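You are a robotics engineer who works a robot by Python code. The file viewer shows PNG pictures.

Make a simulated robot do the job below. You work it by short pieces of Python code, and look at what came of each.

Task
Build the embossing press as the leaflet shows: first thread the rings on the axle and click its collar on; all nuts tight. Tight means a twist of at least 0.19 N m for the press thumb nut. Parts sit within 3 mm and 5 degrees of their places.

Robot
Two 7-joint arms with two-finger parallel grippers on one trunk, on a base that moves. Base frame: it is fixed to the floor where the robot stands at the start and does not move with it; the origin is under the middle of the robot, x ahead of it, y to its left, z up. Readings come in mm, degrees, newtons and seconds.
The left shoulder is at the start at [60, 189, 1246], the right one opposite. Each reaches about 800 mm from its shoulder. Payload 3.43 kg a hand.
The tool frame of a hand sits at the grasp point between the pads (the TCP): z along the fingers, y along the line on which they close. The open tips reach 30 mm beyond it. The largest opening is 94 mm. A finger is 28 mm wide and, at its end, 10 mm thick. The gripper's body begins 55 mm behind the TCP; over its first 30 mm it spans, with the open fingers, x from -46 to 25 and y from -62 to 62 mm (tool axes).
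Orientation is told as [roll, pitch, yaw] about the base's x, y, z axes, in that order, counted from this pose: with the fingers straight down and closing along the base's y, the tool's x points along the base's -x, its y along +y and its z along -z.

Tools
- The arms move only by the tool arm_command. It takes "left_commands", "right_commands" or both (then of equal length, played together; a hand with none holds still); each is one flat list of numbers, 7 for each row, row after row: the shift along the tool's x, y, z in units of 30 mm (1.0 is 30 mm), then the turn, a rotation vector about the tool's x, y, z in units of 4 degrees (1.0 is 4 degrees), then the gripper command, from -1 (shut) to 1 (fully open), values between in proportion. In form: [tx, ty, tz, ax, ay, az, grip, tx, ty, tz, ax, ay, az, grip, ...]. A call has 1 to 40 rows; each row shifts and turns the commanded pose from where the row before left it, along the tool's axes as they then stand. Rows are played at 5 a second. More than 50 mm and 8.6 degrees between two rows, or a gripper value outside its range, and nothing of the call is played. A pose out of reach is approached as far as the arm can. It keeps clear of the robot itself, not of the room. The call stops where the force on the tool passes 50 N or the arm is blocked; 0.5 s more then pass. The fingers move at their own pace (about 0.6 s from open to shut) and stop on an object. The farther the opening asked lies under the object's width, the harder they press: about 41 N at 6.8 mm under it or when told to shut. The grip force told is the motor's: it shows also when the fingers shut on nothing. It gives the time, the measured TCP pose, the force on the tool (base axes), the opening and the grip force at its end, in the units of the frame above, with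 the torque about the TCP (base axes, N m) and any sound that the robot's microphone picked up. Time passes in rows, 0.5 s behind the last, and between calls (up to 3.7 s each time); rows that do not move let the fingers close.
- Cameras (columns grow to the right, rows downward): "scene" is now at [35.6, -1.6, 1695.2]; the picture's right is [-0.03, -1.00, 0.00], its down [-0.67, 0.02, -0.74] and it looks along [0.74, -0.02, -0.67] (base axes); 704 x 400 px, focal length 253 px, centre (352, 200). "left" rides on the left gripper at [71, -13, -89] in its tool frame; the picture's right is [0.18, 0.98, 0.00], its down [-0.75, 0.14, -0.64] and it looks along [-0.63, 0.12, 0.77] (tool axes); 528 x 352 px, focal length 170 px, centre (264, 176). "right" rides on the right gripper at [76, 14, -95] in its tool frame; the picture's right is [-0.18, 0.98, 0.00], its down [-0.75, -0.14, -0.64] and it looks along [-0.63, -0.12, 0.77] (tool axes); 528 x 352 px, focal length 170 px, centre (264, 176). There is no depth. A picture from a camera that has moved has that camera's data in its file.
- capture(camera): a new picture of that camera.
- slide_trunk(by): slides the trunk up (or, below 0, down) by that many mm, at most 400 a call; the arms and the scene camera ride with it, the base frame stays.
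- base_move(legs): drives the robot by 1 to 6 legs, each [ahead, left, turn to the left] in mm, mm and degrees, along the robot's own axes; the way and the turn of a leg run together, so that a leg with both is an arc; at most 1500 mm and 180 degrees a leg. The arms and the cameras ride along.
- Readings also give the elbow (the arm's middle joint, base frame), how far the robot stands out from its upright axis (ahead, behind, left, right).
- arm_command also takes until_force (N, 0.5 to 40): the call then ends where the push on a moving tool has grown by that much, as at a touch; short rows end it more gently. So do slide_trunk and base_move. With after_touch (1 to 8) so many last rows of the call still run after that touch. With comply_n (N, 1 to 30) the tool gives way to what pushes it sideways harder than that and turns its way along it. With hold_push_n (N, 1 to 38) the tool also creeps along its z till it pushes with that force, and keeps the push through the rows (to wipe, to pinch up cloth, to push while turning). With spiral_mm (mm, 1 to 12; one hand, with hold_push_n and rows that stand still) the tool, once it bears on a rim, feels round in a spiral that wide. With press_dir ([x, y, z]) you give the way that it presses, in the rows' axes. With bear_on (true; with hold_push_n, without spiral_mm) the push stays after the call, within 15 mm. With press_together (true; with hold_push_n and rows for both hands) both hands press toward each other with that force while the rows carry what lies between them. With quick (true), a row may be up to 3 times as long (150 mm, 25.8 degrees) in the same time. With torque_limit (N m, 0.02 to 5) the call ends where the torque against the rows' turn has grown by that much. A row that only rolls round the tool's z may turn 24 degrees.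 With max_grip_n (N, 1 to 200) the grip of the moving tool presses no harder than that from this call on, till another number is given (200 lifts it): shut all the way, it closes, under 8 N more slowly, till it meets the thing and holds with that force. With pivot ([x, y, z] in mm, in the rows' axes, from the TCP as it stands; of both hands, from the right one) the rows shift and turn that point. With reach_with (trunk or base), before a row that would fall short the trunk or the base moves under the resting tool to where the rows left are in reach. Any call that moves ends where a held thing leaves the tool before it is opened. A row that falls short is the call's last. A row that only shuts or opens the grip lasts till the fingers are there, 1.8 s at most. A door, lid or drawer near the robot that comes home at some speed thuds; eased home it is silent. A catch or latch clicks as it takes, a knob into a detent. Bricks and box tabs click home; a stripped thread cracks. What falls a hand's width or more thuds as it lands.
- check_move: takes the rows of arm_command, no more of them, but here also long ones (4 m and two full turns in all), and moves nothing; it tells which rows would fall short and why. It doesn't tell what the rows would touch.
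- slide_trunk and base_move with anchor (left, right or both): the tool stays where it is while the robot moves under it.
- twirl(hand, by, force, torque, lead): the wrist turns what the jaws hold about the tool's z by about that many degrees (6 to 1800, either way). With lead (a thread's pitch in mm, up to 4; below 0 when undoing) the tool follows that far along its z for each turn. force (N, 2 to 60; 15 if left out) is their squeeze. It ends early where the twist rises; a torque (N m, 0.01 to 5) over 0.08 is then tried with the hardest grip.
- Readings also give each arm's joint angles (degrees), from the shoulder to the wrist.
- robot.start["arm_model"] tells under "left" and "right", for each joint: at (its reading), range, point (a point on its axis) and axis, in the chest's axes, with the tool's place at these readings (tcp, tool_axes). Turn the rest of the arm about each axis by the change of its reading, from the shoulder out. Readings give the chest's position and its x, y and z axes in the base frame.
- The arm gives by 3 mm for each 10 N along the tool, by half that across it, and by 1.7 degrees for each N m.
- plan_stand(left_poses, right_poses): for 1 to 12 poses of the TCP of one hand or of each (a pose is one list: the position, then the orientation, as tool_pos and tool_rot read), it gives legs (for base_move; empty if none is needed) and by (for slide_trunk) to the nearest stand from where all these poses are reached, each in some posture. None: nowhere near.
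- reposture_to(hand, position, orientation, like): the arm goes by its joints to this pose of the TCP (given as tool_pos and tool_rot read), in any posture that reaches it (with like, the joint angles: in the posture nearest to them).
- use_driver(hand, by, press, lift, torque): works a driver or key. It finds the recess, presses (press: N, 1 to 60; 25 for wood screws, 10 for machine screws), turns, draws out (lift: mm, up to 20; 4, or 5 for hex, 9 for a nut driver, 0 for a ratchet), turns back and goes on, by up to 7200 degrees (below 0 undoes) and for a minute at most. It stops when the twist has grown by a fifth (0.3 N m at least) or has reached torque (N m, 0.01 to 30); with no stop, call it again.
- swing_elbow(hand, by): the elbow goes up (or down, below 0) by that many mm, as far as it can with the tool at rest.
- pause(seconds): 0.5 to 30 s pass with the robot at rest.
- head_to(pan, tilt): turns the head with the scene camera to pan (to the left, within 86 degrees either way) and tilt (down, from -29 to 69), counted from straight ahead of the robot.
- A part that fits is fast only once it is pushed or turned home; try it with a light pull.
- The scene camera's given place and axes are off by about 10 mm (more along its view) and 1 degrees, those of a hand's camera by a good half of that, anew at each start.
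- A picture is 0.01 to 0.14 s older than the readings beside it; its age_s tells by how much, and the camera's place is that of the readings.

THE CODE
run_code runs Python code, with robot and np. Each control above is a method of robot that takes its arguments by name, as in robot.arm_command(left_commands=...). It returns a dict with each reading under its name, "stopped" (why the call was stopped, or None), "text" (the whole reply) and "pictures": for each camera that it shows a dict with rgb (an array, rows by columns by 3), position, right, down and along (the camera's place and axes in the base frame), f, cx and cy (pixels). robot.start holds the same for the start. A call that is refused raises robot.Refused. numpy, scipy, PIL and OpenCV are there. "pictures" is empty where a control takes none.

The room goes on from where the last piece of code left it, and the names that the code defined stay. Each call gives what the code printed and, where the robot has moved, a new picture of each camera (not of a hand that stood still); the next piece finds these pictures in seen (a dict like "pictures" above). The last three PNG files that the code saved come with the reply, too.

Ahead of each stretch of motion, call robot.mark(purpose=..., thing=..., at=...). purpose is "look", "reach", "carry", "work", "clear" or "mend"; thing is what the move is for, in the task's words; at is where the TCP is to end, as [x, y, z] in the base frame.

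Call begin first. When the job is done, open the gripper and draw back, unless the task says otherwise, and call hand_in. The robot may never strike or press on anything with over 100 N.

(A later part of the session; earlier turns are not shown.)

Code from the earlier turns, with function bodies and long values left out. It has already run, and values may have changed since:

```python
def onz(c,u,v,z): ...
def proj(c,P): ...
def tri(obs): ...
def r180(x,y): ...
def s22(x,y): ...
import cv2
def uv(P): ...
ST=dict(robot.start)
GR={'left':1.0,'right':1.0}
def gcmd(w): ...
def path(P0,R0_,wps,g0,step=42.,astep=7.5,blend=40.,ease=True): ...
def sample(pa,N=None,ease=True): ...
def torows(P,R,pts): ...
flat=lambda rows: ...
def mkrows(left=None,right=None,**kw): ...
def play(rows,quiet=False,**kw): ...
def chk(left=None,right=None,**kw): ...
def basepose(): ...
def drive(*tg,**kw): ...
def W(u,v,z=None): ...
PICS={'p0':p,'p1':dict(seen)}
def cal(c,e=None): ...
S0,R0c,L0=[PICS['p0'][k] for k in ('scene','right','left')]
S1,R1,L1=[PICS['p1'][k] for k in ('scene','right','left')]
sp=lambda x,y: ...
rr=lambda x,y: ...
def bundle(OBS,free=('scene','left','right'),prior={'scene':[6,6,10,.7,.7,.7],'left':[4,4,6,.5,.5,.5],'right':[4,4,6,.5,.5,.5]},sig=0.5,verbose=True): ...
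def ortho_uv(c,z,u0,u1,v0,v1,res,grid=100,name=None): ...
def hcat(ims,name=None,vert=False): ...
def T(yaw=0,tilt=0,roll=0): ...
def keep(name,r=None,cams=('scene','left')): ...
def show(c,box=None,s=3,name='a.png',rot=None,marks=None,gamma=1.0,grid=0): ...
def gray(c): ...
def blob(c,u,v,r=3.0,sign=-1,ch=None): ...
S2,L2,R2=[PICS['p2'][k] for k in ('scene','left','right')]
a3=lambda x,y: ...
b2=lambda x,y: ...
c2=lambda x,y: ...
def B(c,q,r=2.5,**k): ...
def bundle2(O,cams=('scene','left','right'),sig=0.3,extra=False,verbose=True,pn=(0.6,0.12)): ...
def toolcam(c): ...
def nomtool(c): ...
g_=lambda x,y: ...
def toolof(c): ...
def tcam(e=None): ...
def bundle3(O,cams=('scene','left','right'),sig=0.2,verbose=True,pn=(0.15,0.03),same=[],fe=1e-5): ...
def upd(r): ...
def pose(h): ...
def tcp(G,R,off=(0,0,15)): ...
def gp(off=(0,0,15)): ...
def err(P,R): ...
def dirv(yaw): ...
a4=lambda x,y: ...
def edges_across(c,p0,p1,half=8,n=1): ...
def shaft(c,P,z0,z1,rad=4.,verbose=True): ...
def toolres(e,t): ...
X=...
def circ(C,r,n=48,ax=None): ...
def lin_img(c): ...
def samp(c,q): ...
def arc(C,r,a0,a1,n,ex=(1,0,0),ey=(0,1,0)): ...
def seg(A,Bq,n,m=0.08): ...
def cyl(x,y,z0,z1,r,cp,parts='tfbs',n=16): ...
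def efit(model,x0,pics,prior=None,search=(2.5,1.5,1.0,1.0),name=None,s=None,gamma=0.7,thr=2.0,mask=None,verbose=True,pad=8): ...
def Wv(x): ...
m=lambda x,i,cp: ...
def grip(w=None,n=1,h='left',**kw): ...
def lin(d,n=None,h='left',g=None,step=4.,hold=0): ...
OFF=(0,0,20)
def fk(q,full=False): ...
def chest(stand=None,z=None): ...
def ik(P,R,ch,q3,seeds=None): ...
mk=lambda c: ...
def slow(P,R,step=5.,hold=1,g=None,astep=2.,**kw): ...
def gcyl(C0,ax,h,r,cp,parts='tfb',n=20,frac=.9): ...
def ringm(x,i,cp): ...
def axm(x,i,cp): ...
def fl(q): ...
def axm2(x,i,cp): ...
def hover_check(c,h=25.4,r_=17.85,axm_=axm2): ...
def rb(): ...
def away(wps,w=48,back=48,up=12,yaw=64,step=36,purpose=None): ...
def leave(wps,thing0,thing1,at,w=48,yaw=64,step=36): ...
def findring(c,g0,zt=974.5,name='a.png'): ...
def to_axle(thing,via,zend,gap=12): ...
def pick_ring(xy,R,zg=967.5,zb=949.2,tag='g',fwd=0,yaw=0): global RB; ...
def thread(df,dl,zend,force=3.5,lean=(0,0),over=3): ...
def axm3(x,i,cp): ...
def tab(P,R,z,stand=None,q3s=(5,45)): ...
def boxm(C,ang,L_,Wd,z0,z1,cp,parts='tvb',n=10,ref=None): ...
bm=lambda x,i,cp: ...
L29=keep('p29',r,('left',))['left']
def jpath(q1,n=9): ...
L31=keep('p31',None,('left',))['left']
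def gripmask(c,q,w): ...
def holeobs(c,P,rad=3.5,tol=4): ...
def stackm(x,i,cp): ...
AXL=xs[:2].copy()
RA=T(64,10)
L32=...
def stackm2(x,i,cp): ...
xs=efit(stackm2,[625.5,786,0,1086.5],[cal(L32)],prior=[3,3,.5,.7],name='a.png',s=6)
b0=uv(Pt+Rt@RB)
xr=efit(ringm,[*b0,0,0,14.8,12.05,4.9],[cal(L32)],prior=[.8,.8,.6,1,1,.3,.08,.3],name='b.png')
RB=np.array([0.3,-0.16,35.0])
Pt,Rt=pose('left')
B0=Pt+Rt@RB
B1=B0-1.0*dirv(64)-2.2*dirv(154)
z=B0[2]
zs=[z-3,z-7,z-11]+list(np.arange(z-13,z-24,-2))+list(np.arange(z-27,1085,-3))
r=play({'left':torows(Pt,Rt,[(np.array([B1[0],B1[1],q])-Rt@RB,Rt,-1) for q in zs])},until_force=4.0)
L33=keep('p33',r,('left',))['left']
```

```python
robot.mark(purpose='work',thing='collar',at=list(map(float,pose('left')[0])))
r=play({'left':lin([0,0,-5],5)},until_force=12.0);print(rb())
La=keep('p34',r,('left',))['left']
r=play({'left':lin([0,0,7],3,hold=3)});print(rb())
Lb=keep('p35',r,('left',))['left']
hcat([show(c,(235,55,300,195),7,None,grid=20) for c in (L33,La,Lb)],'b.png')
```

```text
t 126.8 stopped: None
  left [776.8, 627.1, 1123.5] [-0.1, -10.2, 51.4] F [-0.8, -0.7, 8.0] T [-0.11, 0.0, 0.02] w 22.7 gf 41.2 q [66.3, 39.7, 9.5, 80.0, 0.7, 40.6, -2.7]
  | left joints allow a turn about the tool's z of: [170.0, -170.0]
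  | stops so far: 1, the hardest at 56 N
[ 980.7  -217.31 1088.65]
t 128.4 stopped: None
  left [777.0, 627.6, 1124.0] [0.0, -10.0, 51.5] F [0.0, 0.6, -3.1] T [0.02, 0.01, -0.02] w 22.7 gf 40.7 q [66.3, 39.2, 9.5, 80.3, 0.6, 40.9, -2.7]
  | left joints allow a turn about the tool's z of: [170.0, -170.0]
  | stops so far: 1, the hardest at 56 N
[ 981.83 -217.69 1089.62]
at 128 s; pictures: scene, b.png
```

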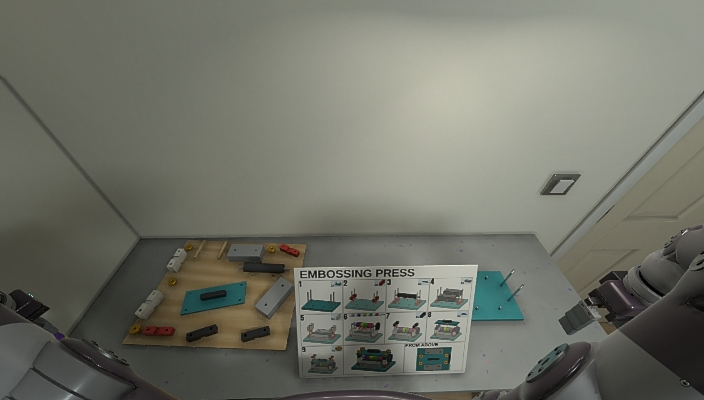

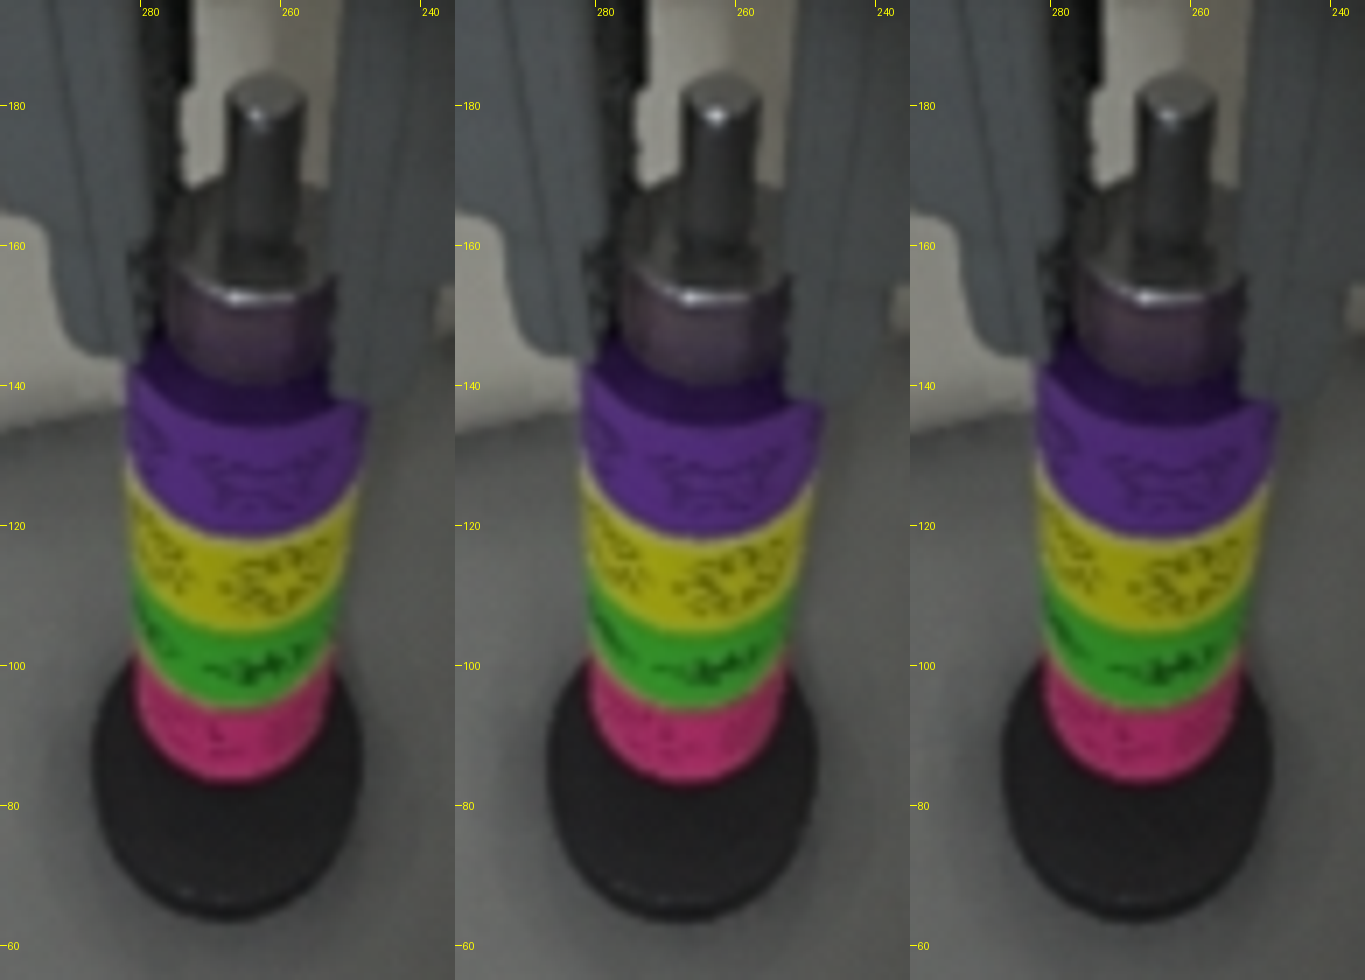

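```python
S10=PICS['p10']['scene'];S33=dict(seen['scene']);S33['cam']='scene'
R33=dict(robot.capture(camera='right')['pictures']['right']);R33['cam']='right'
hcat([show(S2,(470,255,535,325),11,None,grid=10),show(S33,(465,258,530,328),11,None,grid=10)],'a.png')
hcat([show(R2,(245,125,335,210),8.5,None,grid=10),show(R33,(245,120,335,205),8.5,None,grid=10)],'b.png')
```

```text
at 128 s; pictures: a.png, b.png
```

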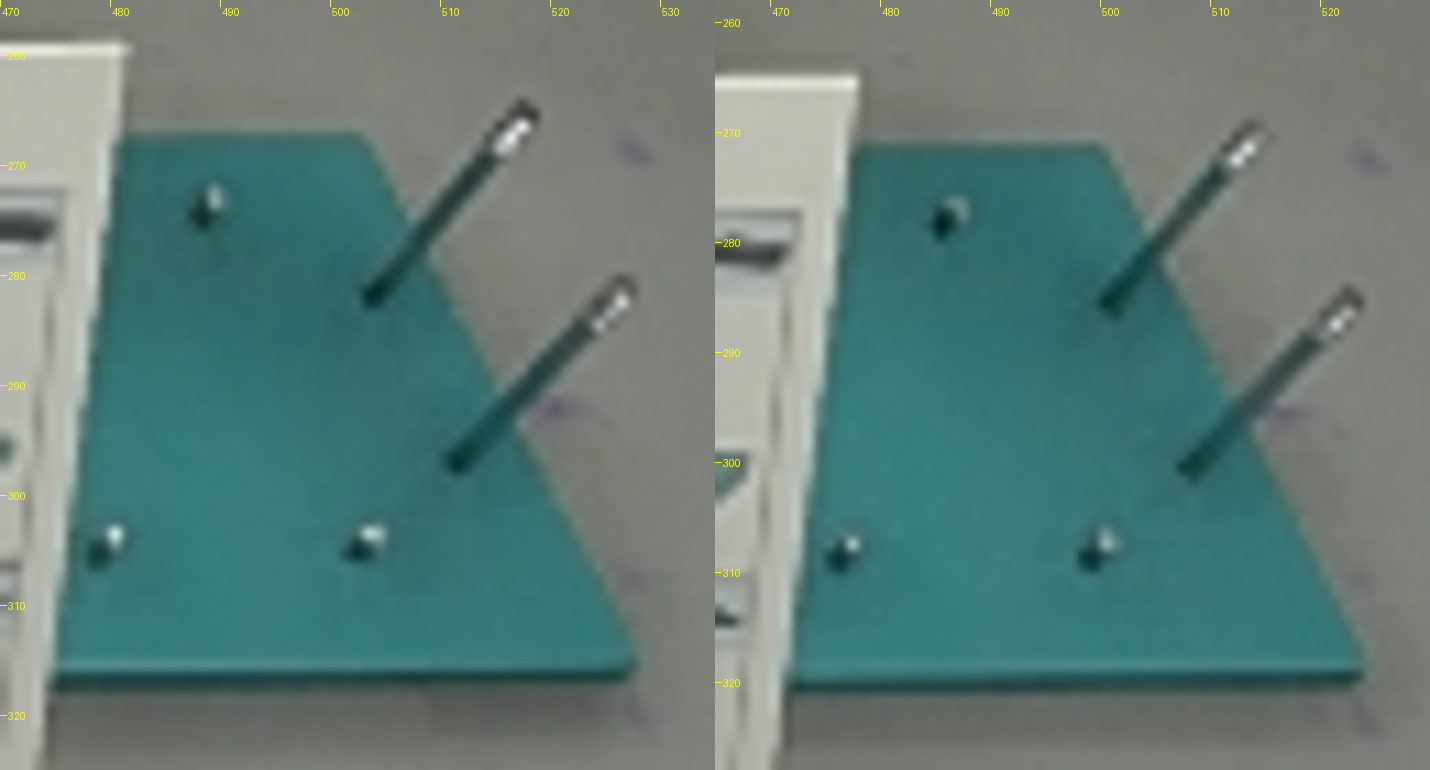

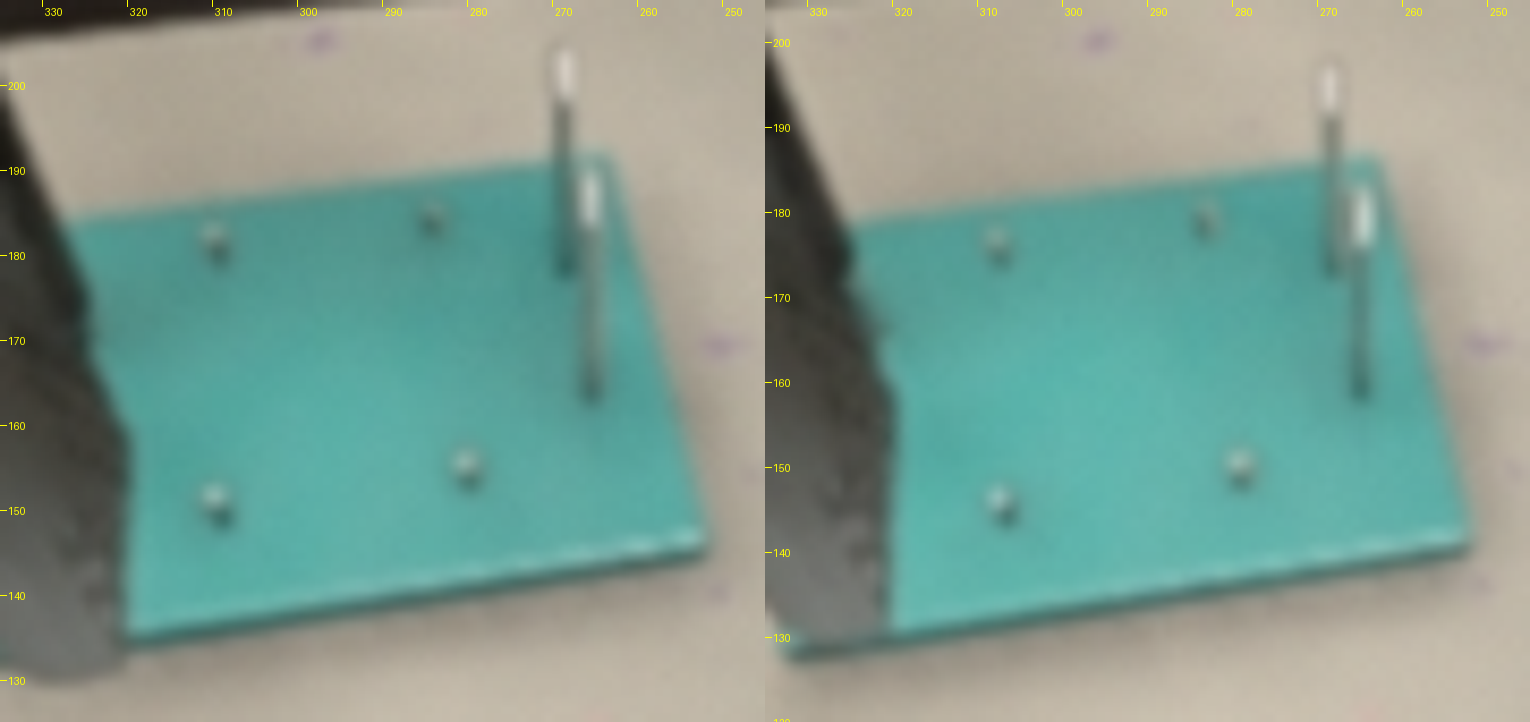

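```python
sA=lambda x,y:(470+x/11,255+y/11);sB=lambda x,y:(465+(x-715)/11,258+y/11);rA=lambda x,y:(335-x/8.5,210-y/8.5);rB=lambda x,y:(335-(x-765)/8.5,205-y/8.5)
BO={'FRtop':[(S2,*sA(626,287)),(S33,*sB(1353,297)),(R2,*rA(590,172)),(R33,*rB(1362,185)),(S1,*sp(729,338))],
'BRtop':[(S2,*sA(527,110)),(S33,*sB(1254,131)),(R2,*rA(564,52)),(R33,*rB(1330,67)),(S1,*sp(673,198))],
'FRfoot':[(S2,*sA(455,463)),(S33,*sB(1188,468)),(R2,*rA(591,398)),(R33,*rB(1360,396)),(S1,*sp(629,500))],
'BRfoot':[(S2,*sA(372,297)),(S33,*sB(1108,305)),(R2,*rA(565,272)),(R33,*rB(1332,272)),(S1,*sp(579,371))],
'pFR':[(S2,*sA(373,537)),(S33,*sB(1106,540)),(R2,*rA(465,462)),(R33,*rB(1240,462)),(S1,*sp(538,556))],
'pFL':[(S2,*sA(113,535)),(S33,*sB(851,543)),(R2,*rA(213,495)),(R33,*rB(998,498)),(S1,*sp(316,556))],
'pBR':[(S2,*sA(215,195)),(S33,*sB(956,208)),(R2,*rA(432,208)),(R33,*rB(1205,210)),(S1,*sp(448,287))],
'pBL':[(R2,*rA(213,235)),(R33,*rB(997,238)),(S1,*sp(243,288))],
'cFR':[(S2,*sA(637,662)),(S33,*sB(1368,667)),(R2,*rA(708,538)),(R33,*rB(1472,530)),(S1,*sp(757,663))],
'cBR':[(S2,*sA(362,133)),(S33,*sB(1102,145)),(R2,*rA(612,152)),(R33,*rB(1380,155)),(S1,*sp(597,241))],
'FLtop':[(S1,*sp(230,332))]}
for n,ob in BO.items():
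    if len(ob)>1:
        P_,e=tri([(cal(c),u_,v_) for c,u_,v_ in ob]);print(n,uv(P_),np.abs(e).max())
print(uv(onz(cal(R33),*rB(783,645),951)))
```

```text
FRtop [ 752.06 -373.32 1051.07] 0.5
BRtop [ 802.53 -374.69 1048.77] 0.6
FRfoot [ 752.36 -373.27  955.63] 0.5
BRfoot [ 801.37 -373.18  956.5 ] 0.4
pFR [ 727.16 -332.64  968.23] 0.4
pFL [ 727.83 -263.    969.25] 0.6
pBR [ 827.23 -334.14  967.65] 0.4
pBL [ 827.48 -264.42  967.73] 0.3
cFR [ 699.85 -397.    952.43] 0.3
cBR [ 857.91 -400.1   950.45] 0.4
[ 701.16 -198.65  951.  ]
at 128 s; pictures: none, as the robot has not moved
```

```python
print('leg',uv(tri([(cal(S0),*s22(1026,815)),(cal(R0c),*r180(1022,793)),(cal(L0),*r180(1305,915))])[0]))
Pt,Rt=pose('left');g=gcmd(38)
robot.mark(purpose='clear',thing='collar',at=list(map(float,Pt+[0,0,58])))
pts=[(Pt-[0,0,1.5],Rt,-1),(Pt-[0,0,2],Rt,-1),(Pt-[0,0,2],Rt,g),(Pt+[0,0,2],Rt,g),(Pt+[0,0,14],Rt,g),(Pt+[0,0,32],Rt,g),(Pt+[0,0,50]-3*dirv(64),Rt,g),(Pt+[0,0,58]-14*dirv(64),Rt,g)]
r=play({'left':torows(Pt,Rt,pts)})
L36=keep('p36',r,('left',))['left']
def hp(a,b):
    A_,B_=uv(a),uv(b);d=B_-A_;return (A_+B_)/2,np.degrees(np.arctan2(d[1],d[0])),np.hypot(*d[:2])
C1,ang,sp_=hp(X['red1R'],X['red1L']);print(C1,ang,sp_)
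Rr1=T(ang,0);Pg=W(C1[0],C1[1],958+30)
robot.mark(purpose='reach',thing='red bearing',at=list(map(float,Pg)))
wp=[(W(640,680,1160),T(76,4)),(Pg+[0,0,32],Rr1,gcmd(36))]
chk(left=wp)
rows=mkrows(left=wp,step=34,blend=40)['left'];r=play({'left':rows+[[0]*6+[rows[-1][6]]]});err(*wp[-1][:2])
L37=keep('p37',r,('left',))['left']
def holem(x,sp,zt,rad=3.5):
    a=np.radians(x[2]-12.5);e=np.array([np.cos(a),np.sin(a),0]);C=W(x[0],x[1],zt)
    return [arc(C+s_*sp/2*e,rad,0,2*np.pi*15/16,16) for s_ in (1,-1)]
VIS={}
pm=lambda x,i,cp:boxm(Wv(x),x[2],x[3],x[4],x[5],x[6],cp)+holem(x,50,x[6],x[7])
xr1=efit(pm,[C1[0],C1[1],ang,70,20,949.2,967.9,3.5],[cal(L37)],prior=[3,3,2,2,2,.3,1,.5],name='a.png')
show(L36,(210,40,330,200),5,'b.png')
```

```text
leg [ 572.89 -585.99  -16.61]
t 130.9 stopped: None
  left [768.6, 615.5, 1183.5] [0.0, -10.1, 51.5] F [0.1, 0.0, -0.1] T [-0.02, -0.02, 0.01] w 37.7 gf 0.0 q [66.3, 32.6, 7.4, 82.5, 0.5, 47.4, -2.6]
  | left joints allow a turn about the tool's z of: [170.0, -170.0]
  | stops so far: 1, the hardest at 56 N
[684.28 635.28 967.87] 87.51279205423884 50.23534113135361
7 every row is in reach
t 133.2 stopped: None
  left [807.0, 471.7, 1019.9] [0.3, -0.3, 75.5] F [0.1, -0.7, -0.3] T [-0.01, 0.01, 0.0] w 35.7 gf 0.1 q [49.9, 39.4, 19.9, 90.7, -0.6, 30.0, 38.7]
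  | left joints allow a turn about the tool's z of: [210.0, -130.0]
  | stops so far: 1, the hardest at 56 N
  miss uvz [ 0.37 -0.83  1.26] deg [0.17 0.4  0.49] | reading-cam [ 1.25  0.47 -1.36]
fit [683.16 634.5   87.32  72.21  17.87 949.42 968.35   3.31] sd [0.05 0.17 0.09 0.22 0.09 0.27 0.32 0.05] n [133] rms 0.23
at 133 s; pictures: scene, left, a.png, b.png
```

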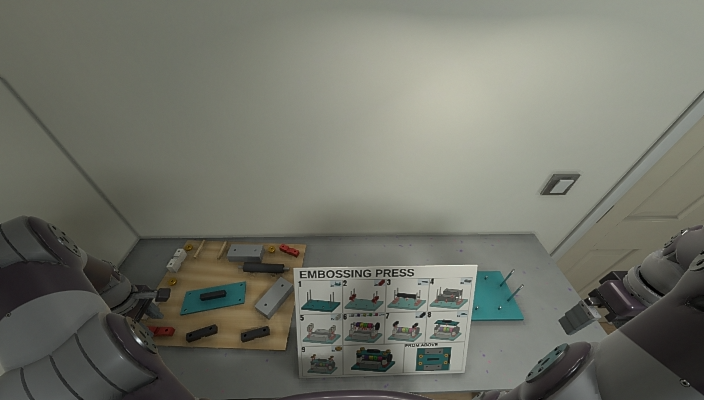

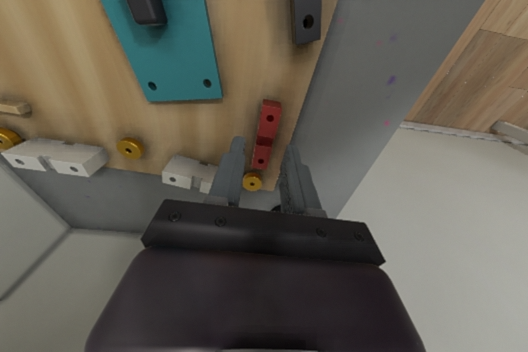

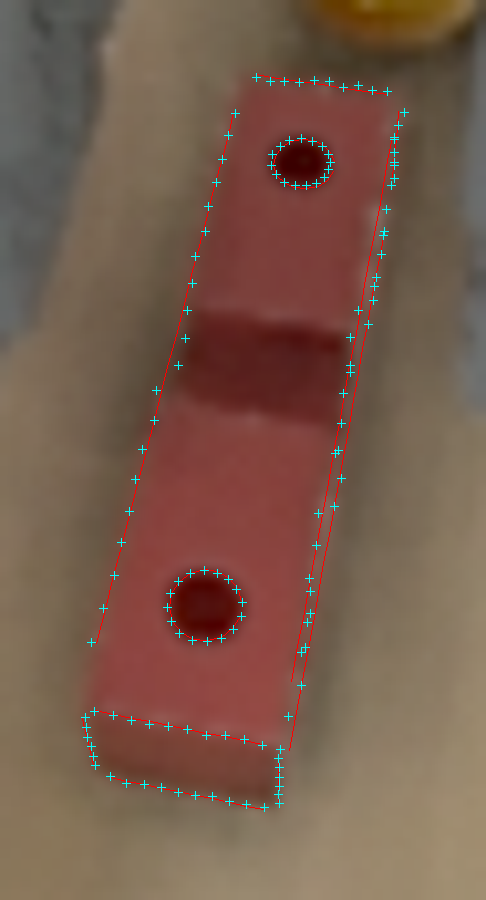

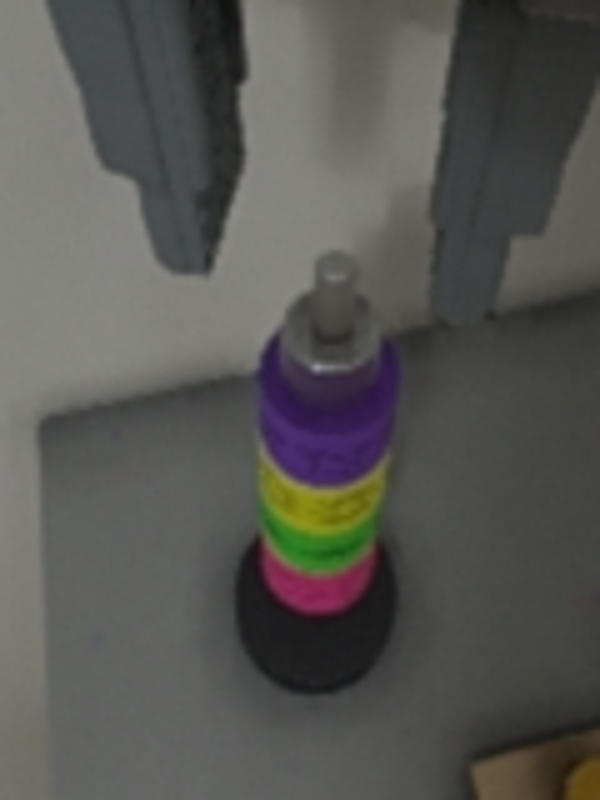

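```python
RC=T(0,0);STC=(*W(285,-610),-12.5)
def pick(P,R,tag,force=5.0):
    r=slow(P,R,until_force=force);assert not r['stopped'],'touch on the way down'
    r=grip();return keep('pick_'+tag,r,('left',))['left']
def carrypose(z=1170,x=265,y=330):
    b=basepose();a=np.radians(b[2]);return np.array([b[0]+x*np.cos(a)-y*np.sin(a),b[1]+x*np.sin(a)+y*np.cos(a),z])
def lift_go(wps,lift=(6,18,36),step=38,astep=7.5,blend=50,hold=0):
    Pt,Rt=pose('left');g=GR['left']
    pts=[(Pt+[0,0,d],Rt,g) for d in lift]+sample(path(Pt+[0,0,lift[-1]],Rt,wps,g,step=step,astep=astep,blend=blend))
    rows=torows(Pt,Rt,pts+pts[-1:]*hold);t_=robot.check_move(left_commands=flat(rows[:40]))['text'];print(t_,len(rows));assert t_.startswith('every')
    r=play({'left':rows});err(*wps[-1][:2]);return r
Rr1=T(xr1[2],0);c=pick(W(xr1[0],xr1[1],988),Rr1,'red1');assert 14<ST['left_grip_width']<19
Pt,Rt=pose('left');print(Rt.T@(W(xr1[0],xr1[1],949.2)-Pt))
VIS={};xin=efit(pm,xr1,[cal(c)],prior=[2,2,2,.1,.1,.3,.3,.1],name='a.png');print(Rt.T@(W(xin[0],xin[1],xin[5])-Pt))
robot.mark(purpose='carry',thing='red bearing',at=list(map(float,W(777.3,-373.5,992))))
r=lift_go([(W(670,590,1090),T(65,0)),(carrypose(),RC)])
r=drive(STC)
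d=keep('q0',None,('left','scene','right'));print(uv(pose('left')[0]))
```

```text
t 135.0 stopped: None
  left [806.7, 471.6, 986.3] [-0.1, 0.0, 74.6] F [0.3, 0.4, 0.5] T [0.0, 0.02, 0.01] w 35.7 gf 0.1 q [50.2, 43.6, 21.5, 88.7, 0.2, 26.1, 36.7]
  | left joints allow a turn about the tool's z of: [210.0, -130.0]
  | stops so far: 1, the hardest at 56 N
  miss uvz [ 1.13  0.41 -0.91] deg [ 0.17 -0.06 -0.29] | reading-cam [ 1.21 -0.15 -0.79]
t 135.6 stopped: None
  left [806.2, 472.1, 986.4] [-0.6, 0.0, 74.4] F [-1.3, 0.1, -0.5] T [0.0, 0.0, 0.01] w 16.9 gf 41.3 q [50.5, 43.4, 21.6, 88.9, 1.1, 25.7, 35.6]
  | left joints allow a turn about the tool's z of: [210.0, -130.0]
  | stops so far: 1, the hardest at 56 N
[ 0.9   0.72 37.26]
fit [683.93 634.79  86.78  72.12  17.77 949.57 968.01   3.43] sd [0.05 0.1  0.12 0.09 0.08 0.24 0.16 0.04] n [95] rms 0.22
[ 0.58 -0.03 36.89]
every row is in reach 16
t 139.9 stopped: None
  left [704.7, 308.1, 1169.4] [-0.3, 0.2, -12.2] F [-0.1, 0.3, -0.7] T [0.0, 0.02, 0.01] w 16.9 gf 40.7 q [34.6, -4.6, 19.8, 128.3, 0.3, 36.8, -34.6]
  | left joints allow a turn about the tool's z of: [130.0, -200.0]
  | stops so far: 1, the hardest at 56 N
  miss uvz [ 2.89  1.57 -0.55] deg [-0.25  0.1   0.07] | reading-cam [-2.41 -0.96 -0.05]
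t 144.1 stopped: None
  | stops so far: 1, the hardest at 56 N
  base [ 146.9  -645.3   -12.71] [141.9, -648.9, -12.9] chest [146.9, -645.3, 1269.1] out [323.0, 261.0, 384.0, 532.0]
[ 552.88 -268.29 1169.95]
at 144 s; pictures: scene, right, left, a.png
```

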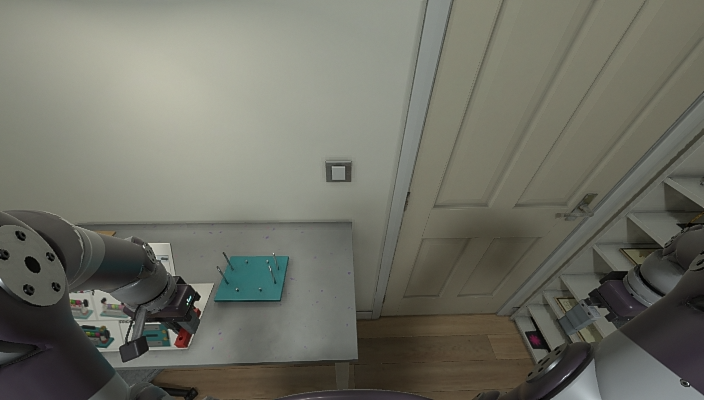

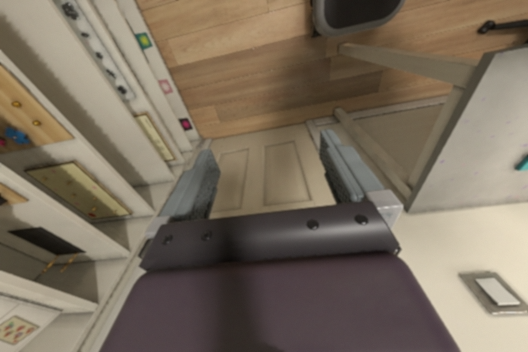

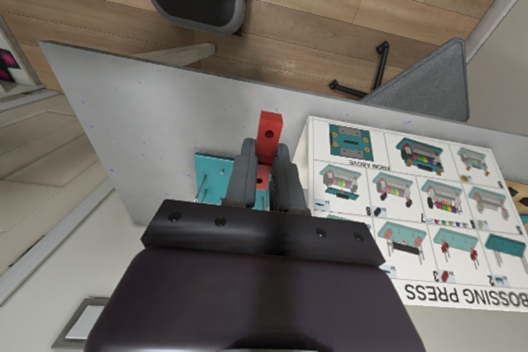

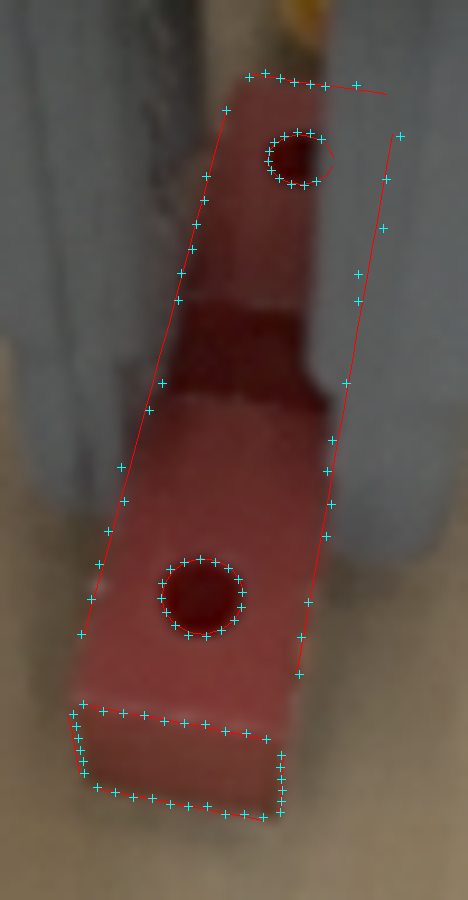

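```python
P=W(775,-373.5,1132)
r=lift_go([(P,RC)],lift=(0,),hold=1) if 0 else None
rows=mkrows(left=[(P,RC)],step=36)['left'];r=play({'left':rows+[[0]*6+[-1]]});err(P,RC)
Q1=keep('q1',r)['left']
BASE=[777.5,-298.5,0,953,1050,968]
def basepts(x):
    a=np.radians(x[2]);e=np.array([np.cos(a),np.sin(a)]);n=np.array([-np.sin(a),np.cos(a)]);C=np.array(x[:2])
    f=lambda s,t:W(*(C+s*e+t*n))
    return {'FR':f(-25,-75),'BR':f(25,-75),'FL':f(-25,75),'BL':f(25,75)},{'pFR':f(-50,-35),'pBR':f(50,-35),'pFL':f(-50,35),'pBL':f(50,35)}
def basemarks(c,x):
    cc=cal(c);rods,pegs=basepts(x)
    return [(proj(cc,np.array([[*q,x[3]],[*q,x[4]]])),) for q in rods.values()]+[(proj(cc,np.array([[*q,x[3]],[*q,x[5]]])),(255,255,0)) for q in pegs.values()]
show(Q1,(190,10,430,190),6.5,'a.png',marks=basemarks(Q1,BASE),grid=20)
```

```text
t 146.4 stopped: None
  left [674.8, -533.3, 1132.1] [0.0, 0.2, -12.5] F [0.8, -0.1, -0.3] T [0.01, -0.01, 0.02] w 16.9 gf 40.4 q [4.9, 29.1, 14.4, 90.2, 0.0, 46.4, -4.6]
  | left joints allow a turn about the tool's z of: [160.0, -170.0]
  | stops so far: 1, the hardest at 56 N
  miss uvz [-0.29 -1.47 -0.56] deg [0.07 0.18 0.05] | reading-cam [-0.38  0.46  0.66]
at 146 s; pictures: scene, left, a.png
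```

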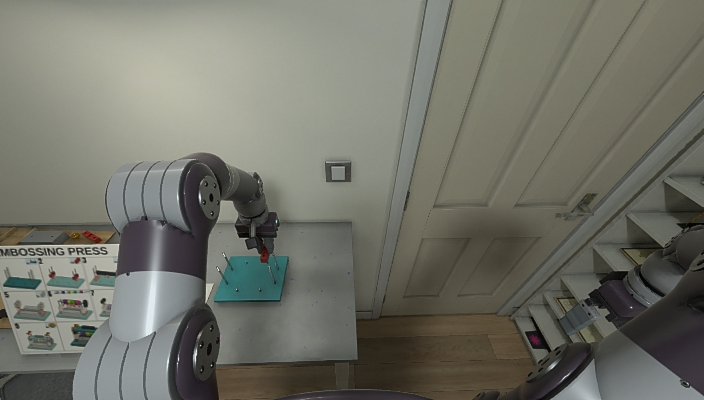

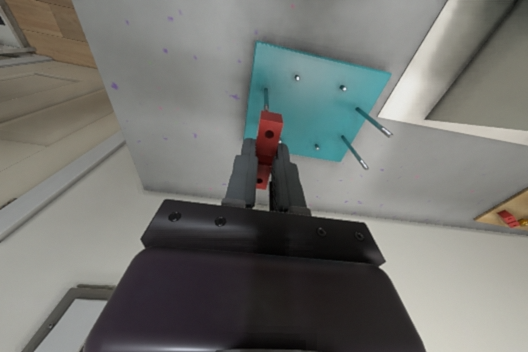

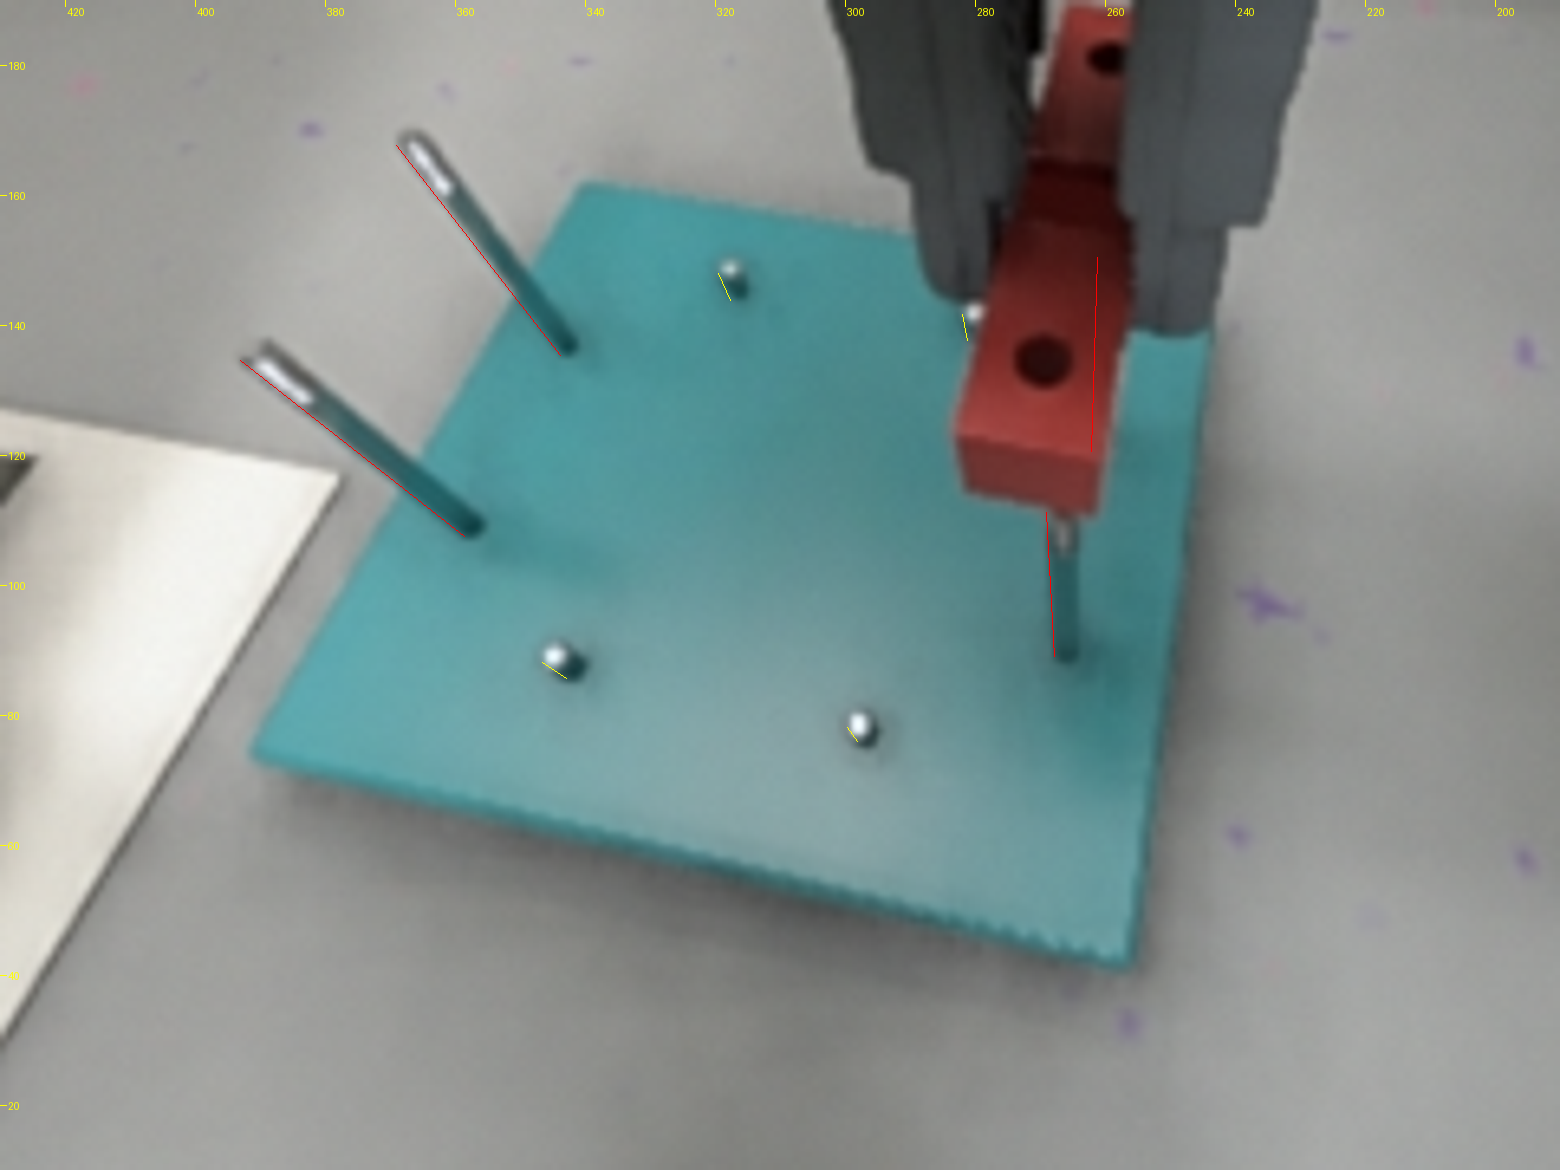

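```python
def polymask(c,boxes):
    """mask of the gripper and of held boxes (tool frame: x0,x1,y0,y1,z0,z1)"""
    tc=tcam();M=np.zeros(c['rgb'].shape[:2],np.uint8);w=c.get('w',94)
    Ks=[np.array([[x,y,z] for x in b[0:2] for y in b[2:4] for z in b[4:6]],float) for b in boxes]
    for s_ in (1,-1): Ks.append(np.array([[x,s_*(w/2+t),z] for x in (-14,14) for t,z in ((0,30),(11,30),(0,-55),(18,10),(22,-55))]))
    Ks.append(np.array([[x,y,z] for x in (-25,24) for y in (-46,46) for z in (-57,-80)],float))
    for K in Ks: cv2.fillConvexPoly(M,np.round(cv2.convexHull(proj(tc,K).astype(np.float32))-.5).astype(np.int32),1)
    M[240:,85:430]=1
    return cv2.dilate(M,np.ones((7,7),np.uint8))
def mk_mask(Ms):
    def f(i,q):
        M=Ms[i];x=np.clip(q[:,0].astype(int),0,M.shape[1]-1);y=np.clip(q[:,1].astype(int),0,M.shape[0]-1);return M[y,x]==0
    return f
def basem(x,i,cp):
    # u,v,yaw,ztop,rodtop,pegtop,Lu,Lv,r
    rods,pegs=basepts(x);out=boxm(Wv(x),x[2],x[6],x[7],x[3]-10,x[3],cp,'t',16)
    for q in rods.values(): out+=cyl(*q,x[3]+2,x[4]-2,x[8],cp,'s',30)+cyl(*q,x[3],x[4],x[8],cp,'tb',4)
    for q in pegs.values(): out+=cyl(*q,x[3],x[5],x[8],cp,'bs',6)
    return out
Q1['M']=polymask(Q1,[(-37,37,-9,9,18,38)])
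VIS={};xb=efit(basem,[778,-301.5,0,953,1050,967,160,200,3],[cal(Q1)],prior=[5,5,2,4,5,4,5,5,.4],mask=mk_mask([Q1['M']]),name='a.png',search=(2,1.5,1,1))
```

```text
fit [ 778.75 -301.25   -0.41  956.8  1046.35  967.    154.94  195.73    2.7 ] sd [0.09 0.08 0.05 0.27 0.5  4.   0.22 0.23 0.03] n [216] rms 0.2
at 146 s; pictures: a.png
```

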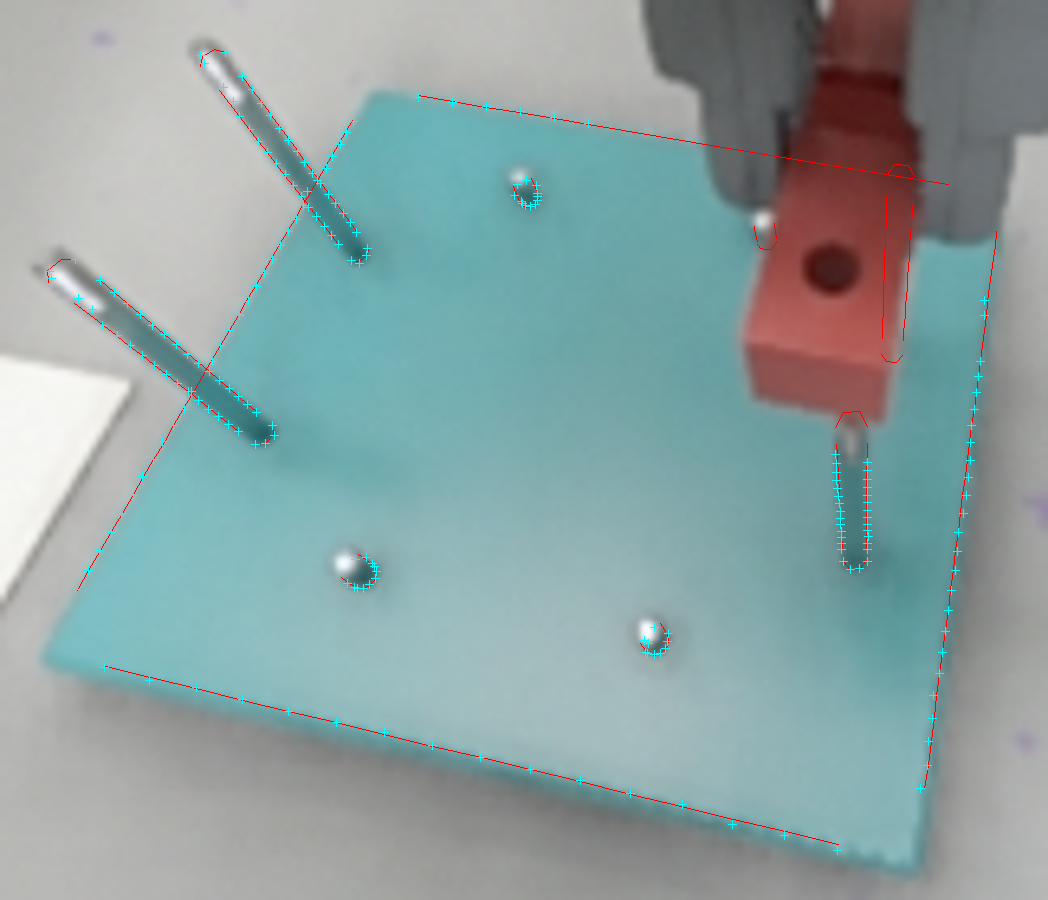

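```python
RB=np.array([0.6,0,37.0])
def paircentre(x,side):
    rods,_=basepts(x);q=(rods['F'+side]+rods['B'+side])/2;return q
q=paircentre(xb,'R');R_=T(xb[2],0);P=tcp([*q,1063],R_,RB)
r=slow(P,R_,step=9,hold=2)
Q2=keep('q2',r,('left',))['left'];Q2['M']=polymask(Q2,[(-37,37,-9,9,18,38)])
VIS={};xb2=efit(basem,[*xb[:3],956,1050,967,156,196,2.7],[cal(Q2)],prior=[5,5,2,4,5,4,5,5,.4],mask=mk_mask([Q2['M']]),name='a.png',search=(2,1.5,1,1))
def basem2(x,i,cp):
    y=np.array(x[:9]);
    if i>0: y[0]+=x[9];y[1]+=x[10];y[3:6]+=x[11]
    return basem(y,i,cp)
VIS={};xb3=efit(basem2,[*xb2,0,0,0],[cal(Q2),cal(Q1)],prior=[5,5,2,4,5,4,5,5,.4,.6,.6,.6],mask=mk_mask([Q2['M'],Q1['M']]),search=(2,1.5,1,1))
show(Q2,(230,20,450,200),7,'b.png',grid=20,marks=basemarks(Q2,xb2))
```

```text
t 147.8 stopped: None
  left [678.7, -533.4, 1099.4] [0.0, 0.0, -12.9] F [-0.3, -0.2, 0.2] T [0.0, -0.02, 0.0] w 16.9 gf 41.2 q [4.8, 32.3, 16.2, 89.3, 0.0, 42.1, -5.1]
  | left joints allow a turn about the tool's z of: [160.0, -170.0]
  | stops so far: 1, the hardest at 56 N
  miss uvz [ 0.78  0.74 -0.38] deg [ 0.11 -0.12 -0.04] | reading-cam [-1.13  1.95 -0.22]
fit [ 779.36 -301.23   -0.43  956.31 1046.99  967.    154.94  195.99    2.71] sd [0.07 0.08 0.04 0.22 0.3  4.   0.2  0.22 0.03] n [206] rms 0.18
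fit [ 779.36 -301.22   -0.42  956.36 1046.83  967.    154.95  195.87    2.7    -0.59    0.01    0.26] sd [0.06 0.07 0.03 0.18 0.27 4.   0.15 0.16 0.02 0.06 0.07 0.18] n [205, 216] rms 0.19
at 148 s; pictures: scene, left, a.png, b.png
```

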